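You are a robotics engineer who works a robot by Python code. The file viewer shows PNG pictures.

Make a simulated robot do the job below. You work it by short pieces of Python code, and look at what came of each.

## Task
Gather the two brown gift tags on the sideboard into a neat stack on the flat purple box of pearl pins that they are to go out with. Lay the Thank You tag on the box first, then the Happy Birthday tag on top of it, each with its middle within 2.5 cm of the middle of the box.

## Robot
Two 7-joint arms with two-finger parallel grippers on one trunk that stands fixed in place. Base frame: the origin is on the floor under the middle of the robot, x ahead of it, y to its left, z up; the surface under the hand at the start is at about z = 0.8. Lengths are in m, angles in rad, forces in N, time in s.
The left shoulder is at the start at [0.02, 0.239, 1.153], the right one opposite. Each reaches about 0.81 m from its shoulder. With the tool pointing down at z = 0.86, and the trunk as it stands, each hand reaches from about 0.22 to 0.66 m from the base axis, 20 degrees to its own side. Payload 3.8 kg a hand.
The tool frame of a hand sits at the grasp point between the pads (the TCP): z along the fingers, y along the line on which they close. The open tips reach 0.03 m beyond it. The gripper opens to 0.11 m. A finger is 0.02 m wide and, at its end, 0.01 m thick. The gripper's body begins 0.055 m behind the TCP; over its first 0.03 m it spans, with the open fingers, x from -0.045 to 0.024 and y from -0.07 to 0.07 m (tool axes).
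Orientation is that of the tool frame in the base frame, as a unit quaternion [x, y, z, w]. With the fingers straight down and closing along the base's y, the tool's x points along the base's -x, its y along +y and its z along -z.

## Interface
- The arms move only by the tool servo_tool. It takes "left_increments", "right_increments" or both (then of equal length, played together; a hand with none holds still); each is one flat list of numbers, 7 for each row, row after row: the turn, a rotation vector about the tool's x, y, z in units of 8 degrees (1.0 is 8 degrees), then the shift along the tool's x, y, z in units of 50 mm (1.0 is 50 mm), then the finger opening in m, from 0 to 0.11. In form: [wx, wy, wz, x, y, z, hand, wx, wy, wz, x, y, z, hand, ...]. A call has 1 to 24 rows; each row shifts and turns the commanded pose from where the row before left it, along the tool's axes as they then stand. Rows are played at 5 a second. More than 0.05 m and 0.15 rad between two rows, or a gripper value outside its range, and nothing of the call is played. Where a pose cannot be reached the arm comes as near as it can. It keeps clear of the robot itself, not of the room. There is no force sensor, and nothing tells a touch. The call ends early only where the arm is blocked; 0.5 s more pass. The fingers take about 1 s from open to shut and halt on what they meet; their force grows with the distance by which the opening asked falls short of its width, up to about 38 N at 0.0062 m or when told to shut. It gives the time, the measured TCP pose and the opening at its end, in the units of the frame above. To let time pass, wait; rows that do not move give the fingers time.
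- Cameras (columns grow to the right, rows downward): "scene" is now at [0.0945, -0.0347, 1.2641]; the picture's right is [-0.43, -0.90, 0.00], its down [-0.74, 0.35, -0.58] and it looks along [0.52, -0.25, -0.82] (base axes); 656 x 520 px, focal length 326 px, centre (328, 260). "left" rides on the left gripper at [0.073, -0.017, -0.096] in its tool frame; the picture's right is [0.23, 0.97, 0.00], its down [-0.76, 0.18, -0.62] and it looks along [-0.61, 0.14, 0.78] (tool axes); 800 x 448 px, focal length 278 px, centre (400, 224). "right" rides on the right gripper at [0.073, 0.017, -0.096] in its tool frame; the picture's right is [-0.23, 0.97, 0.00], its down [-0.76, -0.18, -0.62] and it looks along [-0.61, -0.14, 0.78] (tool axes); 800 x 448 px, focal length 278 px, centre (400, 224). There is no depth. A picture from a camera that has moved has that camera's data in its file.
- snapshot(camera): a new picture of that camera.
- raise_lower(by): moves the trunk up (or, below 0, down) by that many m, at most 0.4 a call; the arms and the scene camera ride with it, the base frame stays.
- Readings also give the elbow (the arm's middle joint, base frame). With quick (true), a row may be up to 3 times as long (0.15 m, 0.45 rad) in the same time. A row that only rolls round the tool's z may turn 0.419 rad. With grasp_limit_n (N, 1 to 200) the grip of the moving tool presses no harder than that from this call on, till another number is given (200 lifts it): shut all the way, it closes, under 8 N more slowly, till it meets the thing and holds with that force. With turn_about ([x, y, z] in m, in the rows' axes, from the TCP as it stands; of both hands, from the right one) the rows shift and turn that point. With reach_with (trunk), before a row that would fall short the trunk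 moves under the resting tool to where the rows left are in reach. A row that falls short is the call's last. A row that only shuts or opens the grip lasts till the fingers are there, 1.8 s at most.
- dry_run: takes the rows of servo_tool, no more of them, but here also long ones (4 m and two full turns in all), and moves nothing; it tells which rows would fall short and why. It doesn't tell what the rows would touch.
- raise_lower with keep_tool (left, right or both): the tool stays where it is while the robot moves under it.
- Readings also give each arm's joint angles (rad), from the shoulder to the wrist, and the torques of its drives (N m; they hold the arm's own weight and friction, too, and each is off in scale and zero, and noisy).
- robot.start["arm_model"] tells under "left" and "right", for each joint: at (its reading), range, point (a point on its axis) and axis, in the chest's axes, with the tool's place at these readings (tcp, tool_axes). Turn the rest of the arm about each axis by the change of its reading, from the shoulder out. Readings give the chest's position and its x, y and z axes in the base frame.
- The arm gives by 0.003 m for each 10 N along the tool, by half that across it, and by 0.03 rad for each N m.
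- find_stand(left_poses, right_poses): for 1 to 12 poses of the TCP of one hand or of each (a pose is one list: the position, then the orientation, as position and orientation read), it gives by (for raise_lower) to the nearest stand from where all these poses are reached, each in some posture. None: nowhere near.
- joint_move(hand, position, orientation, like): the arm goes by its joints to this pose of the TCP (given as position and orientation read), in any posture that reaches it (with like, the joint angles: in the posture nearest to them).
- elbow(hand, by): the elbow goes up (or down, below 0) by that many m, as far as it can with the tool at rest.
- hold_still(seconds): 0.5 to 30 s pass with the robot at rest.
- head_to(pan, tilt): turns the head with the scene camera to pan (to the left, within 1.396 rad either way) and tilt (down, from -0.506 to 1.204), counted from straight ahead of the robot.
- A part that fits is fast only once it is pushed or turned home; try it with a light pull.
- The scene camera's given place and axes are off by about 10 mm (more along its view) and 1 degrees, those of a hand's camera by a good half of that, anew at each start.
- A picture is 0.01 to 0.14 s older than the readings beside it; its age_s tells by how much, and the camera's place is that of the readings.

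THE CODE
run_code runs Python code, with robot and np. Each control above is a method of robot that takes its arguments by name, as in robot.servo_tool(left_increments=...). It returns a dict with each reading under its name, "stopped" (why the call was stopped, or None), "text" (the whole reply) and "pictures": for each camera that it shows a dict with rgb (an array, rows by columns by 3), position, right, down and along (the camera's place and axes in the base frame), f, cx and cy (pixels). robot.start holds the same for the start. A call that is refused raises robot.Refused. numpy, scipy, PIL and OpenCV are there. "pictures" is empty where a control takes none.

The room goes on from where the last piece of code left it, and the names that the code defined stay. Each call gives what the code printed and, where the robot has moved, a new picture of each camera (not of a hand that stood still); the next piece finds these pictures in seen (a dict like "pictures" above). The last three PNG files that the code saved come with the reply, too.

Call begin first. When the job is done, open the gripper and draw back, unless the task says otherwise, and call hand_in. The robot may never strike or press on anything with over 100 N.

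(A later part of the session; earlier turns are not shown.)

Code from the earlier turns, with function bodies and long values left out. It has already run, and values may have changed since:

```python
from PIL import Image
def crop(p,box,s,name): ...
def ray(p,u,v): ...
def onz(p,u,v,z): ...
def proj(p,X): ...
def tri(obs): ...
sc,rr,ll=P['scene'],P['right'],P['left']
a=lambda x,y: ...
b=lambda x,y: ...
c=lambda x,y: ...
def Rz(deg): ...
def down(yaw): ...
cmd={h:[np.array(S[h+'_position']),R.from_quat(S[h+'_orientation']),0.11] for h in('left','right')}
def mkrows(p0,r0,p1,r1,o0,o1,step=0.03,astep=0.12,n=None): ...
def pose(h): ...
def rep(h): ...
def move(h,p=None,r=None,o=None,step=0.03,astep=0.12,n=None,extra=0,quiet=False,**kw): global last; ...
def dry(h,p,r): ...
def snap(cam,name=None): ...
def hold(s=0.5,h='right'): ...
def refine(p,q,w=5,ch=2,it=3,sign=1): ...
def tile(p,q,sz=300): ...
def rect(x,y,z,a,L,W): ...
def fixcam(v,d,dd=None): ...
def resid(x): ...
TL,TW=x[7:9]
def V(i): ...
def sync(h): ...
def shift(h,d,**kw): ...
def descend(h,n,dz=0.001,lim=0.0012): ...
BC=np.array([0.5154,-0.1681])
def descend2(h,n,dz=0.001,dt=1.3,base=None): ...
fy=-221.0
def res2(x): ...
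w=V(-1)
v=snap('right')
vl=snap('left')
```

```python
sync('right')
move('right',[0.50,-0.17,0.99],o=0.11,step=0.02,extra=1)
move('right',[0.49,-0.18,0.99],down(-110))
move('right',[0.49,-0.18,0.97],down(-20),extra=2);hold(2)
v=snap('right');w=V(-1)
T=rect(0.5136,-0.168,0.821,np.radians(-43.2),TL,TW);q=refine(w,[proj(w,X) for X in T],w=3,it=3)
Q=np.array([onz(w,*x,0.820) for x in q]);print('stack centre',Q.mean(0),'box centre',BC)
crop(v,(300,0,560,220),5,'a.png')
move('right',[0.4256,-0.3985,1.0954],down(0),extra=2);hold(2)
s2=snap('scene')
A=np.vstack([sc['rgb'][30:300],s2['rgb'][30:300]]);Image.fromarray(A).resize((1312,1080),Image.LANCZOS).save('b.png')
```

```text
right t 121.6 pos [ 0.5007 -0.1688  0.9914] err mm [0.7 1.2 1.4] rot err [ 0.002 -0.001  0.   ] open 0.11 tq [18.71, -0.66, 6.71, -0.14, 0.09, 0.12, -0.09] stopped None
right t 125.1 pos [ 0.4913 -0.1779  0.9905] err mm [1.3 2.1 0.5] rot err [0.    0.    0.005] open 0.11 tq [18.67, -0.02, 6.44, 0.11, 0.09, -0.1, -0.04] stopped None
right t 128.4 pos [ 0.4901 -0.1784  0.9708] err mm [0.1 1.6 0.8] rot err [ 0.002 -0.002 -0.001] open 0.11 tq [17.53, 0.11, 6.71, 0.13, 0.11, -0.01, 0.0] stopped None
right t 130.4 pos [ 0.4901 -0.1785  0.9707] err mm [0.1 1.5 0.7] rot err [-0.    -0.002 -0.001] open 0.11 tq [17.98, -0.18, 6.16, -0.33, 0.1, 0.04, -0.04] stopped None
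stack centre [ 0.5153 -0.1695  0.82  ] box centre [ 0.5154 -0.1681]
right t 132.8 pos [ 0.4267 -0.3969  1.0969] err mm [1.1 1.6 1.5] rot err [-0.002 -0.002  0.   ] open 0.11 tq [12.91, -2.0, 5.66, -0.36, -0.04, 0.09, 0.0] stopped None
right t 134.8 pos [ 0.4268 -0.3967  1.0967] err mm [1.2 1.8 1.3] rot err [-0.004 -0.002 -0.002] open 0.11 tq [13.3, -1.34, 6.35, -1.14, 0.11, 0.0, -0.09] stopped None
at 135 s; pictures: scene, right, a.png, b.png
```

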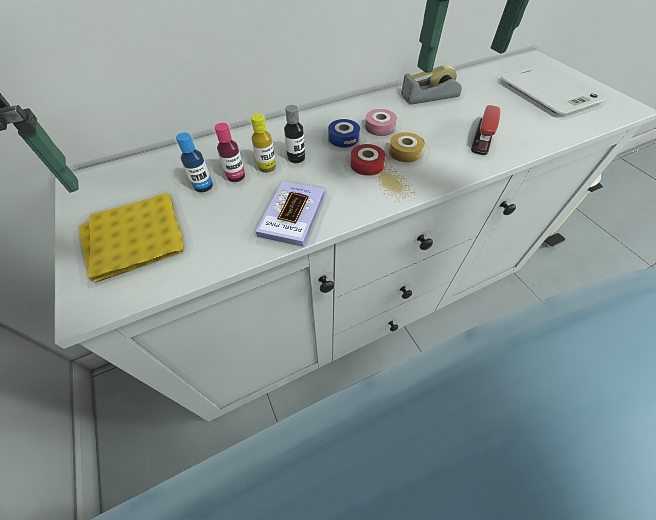

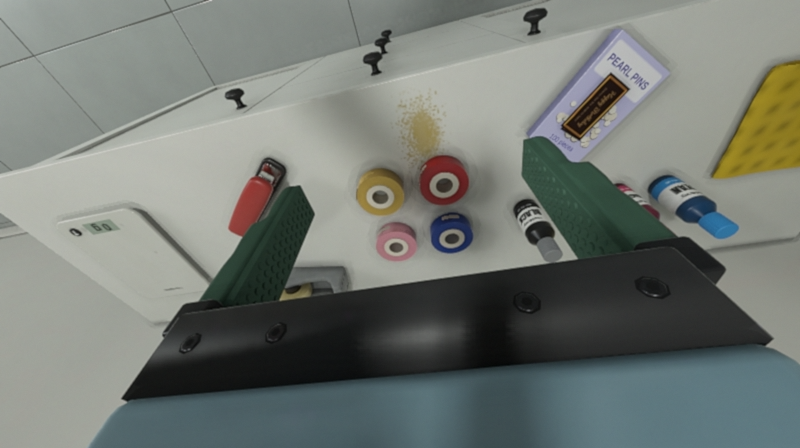

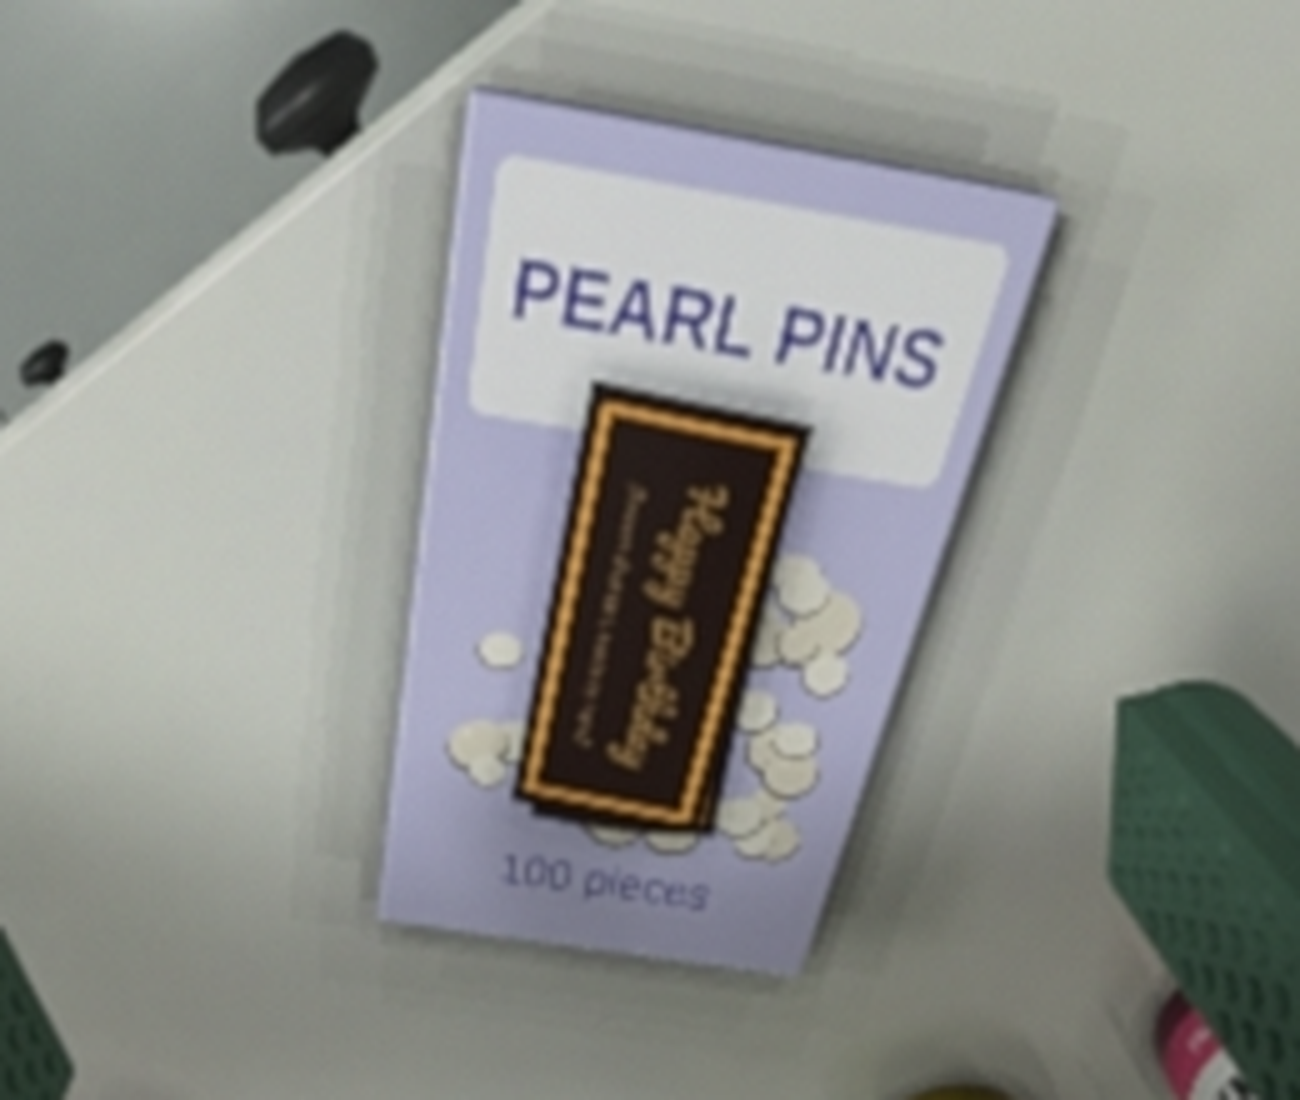

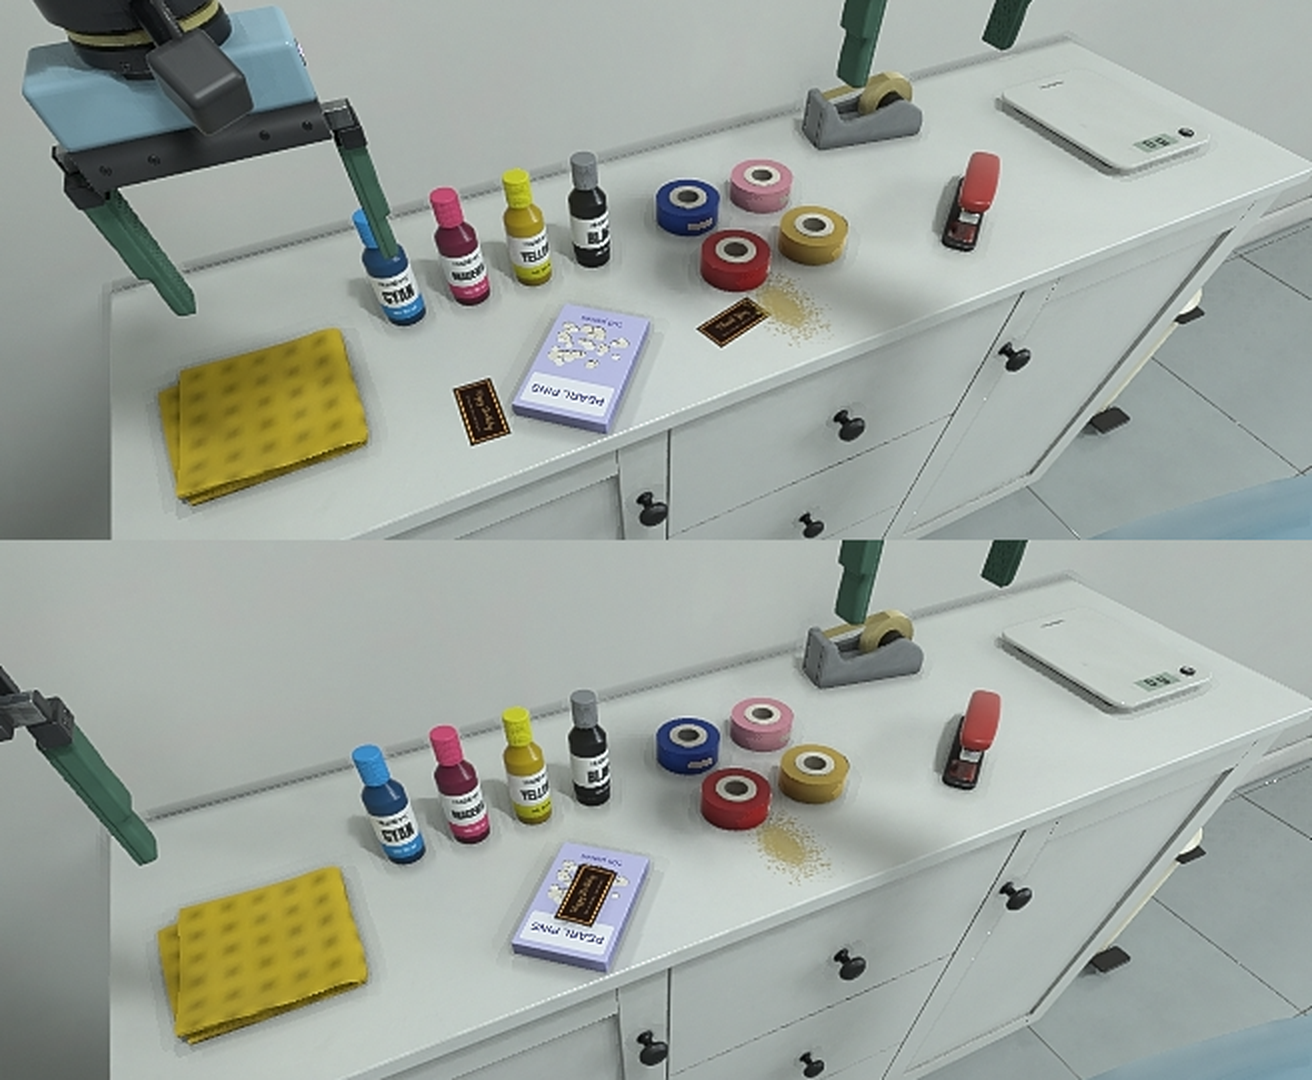

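Request:
hand_in()

```text
Handed in.
```

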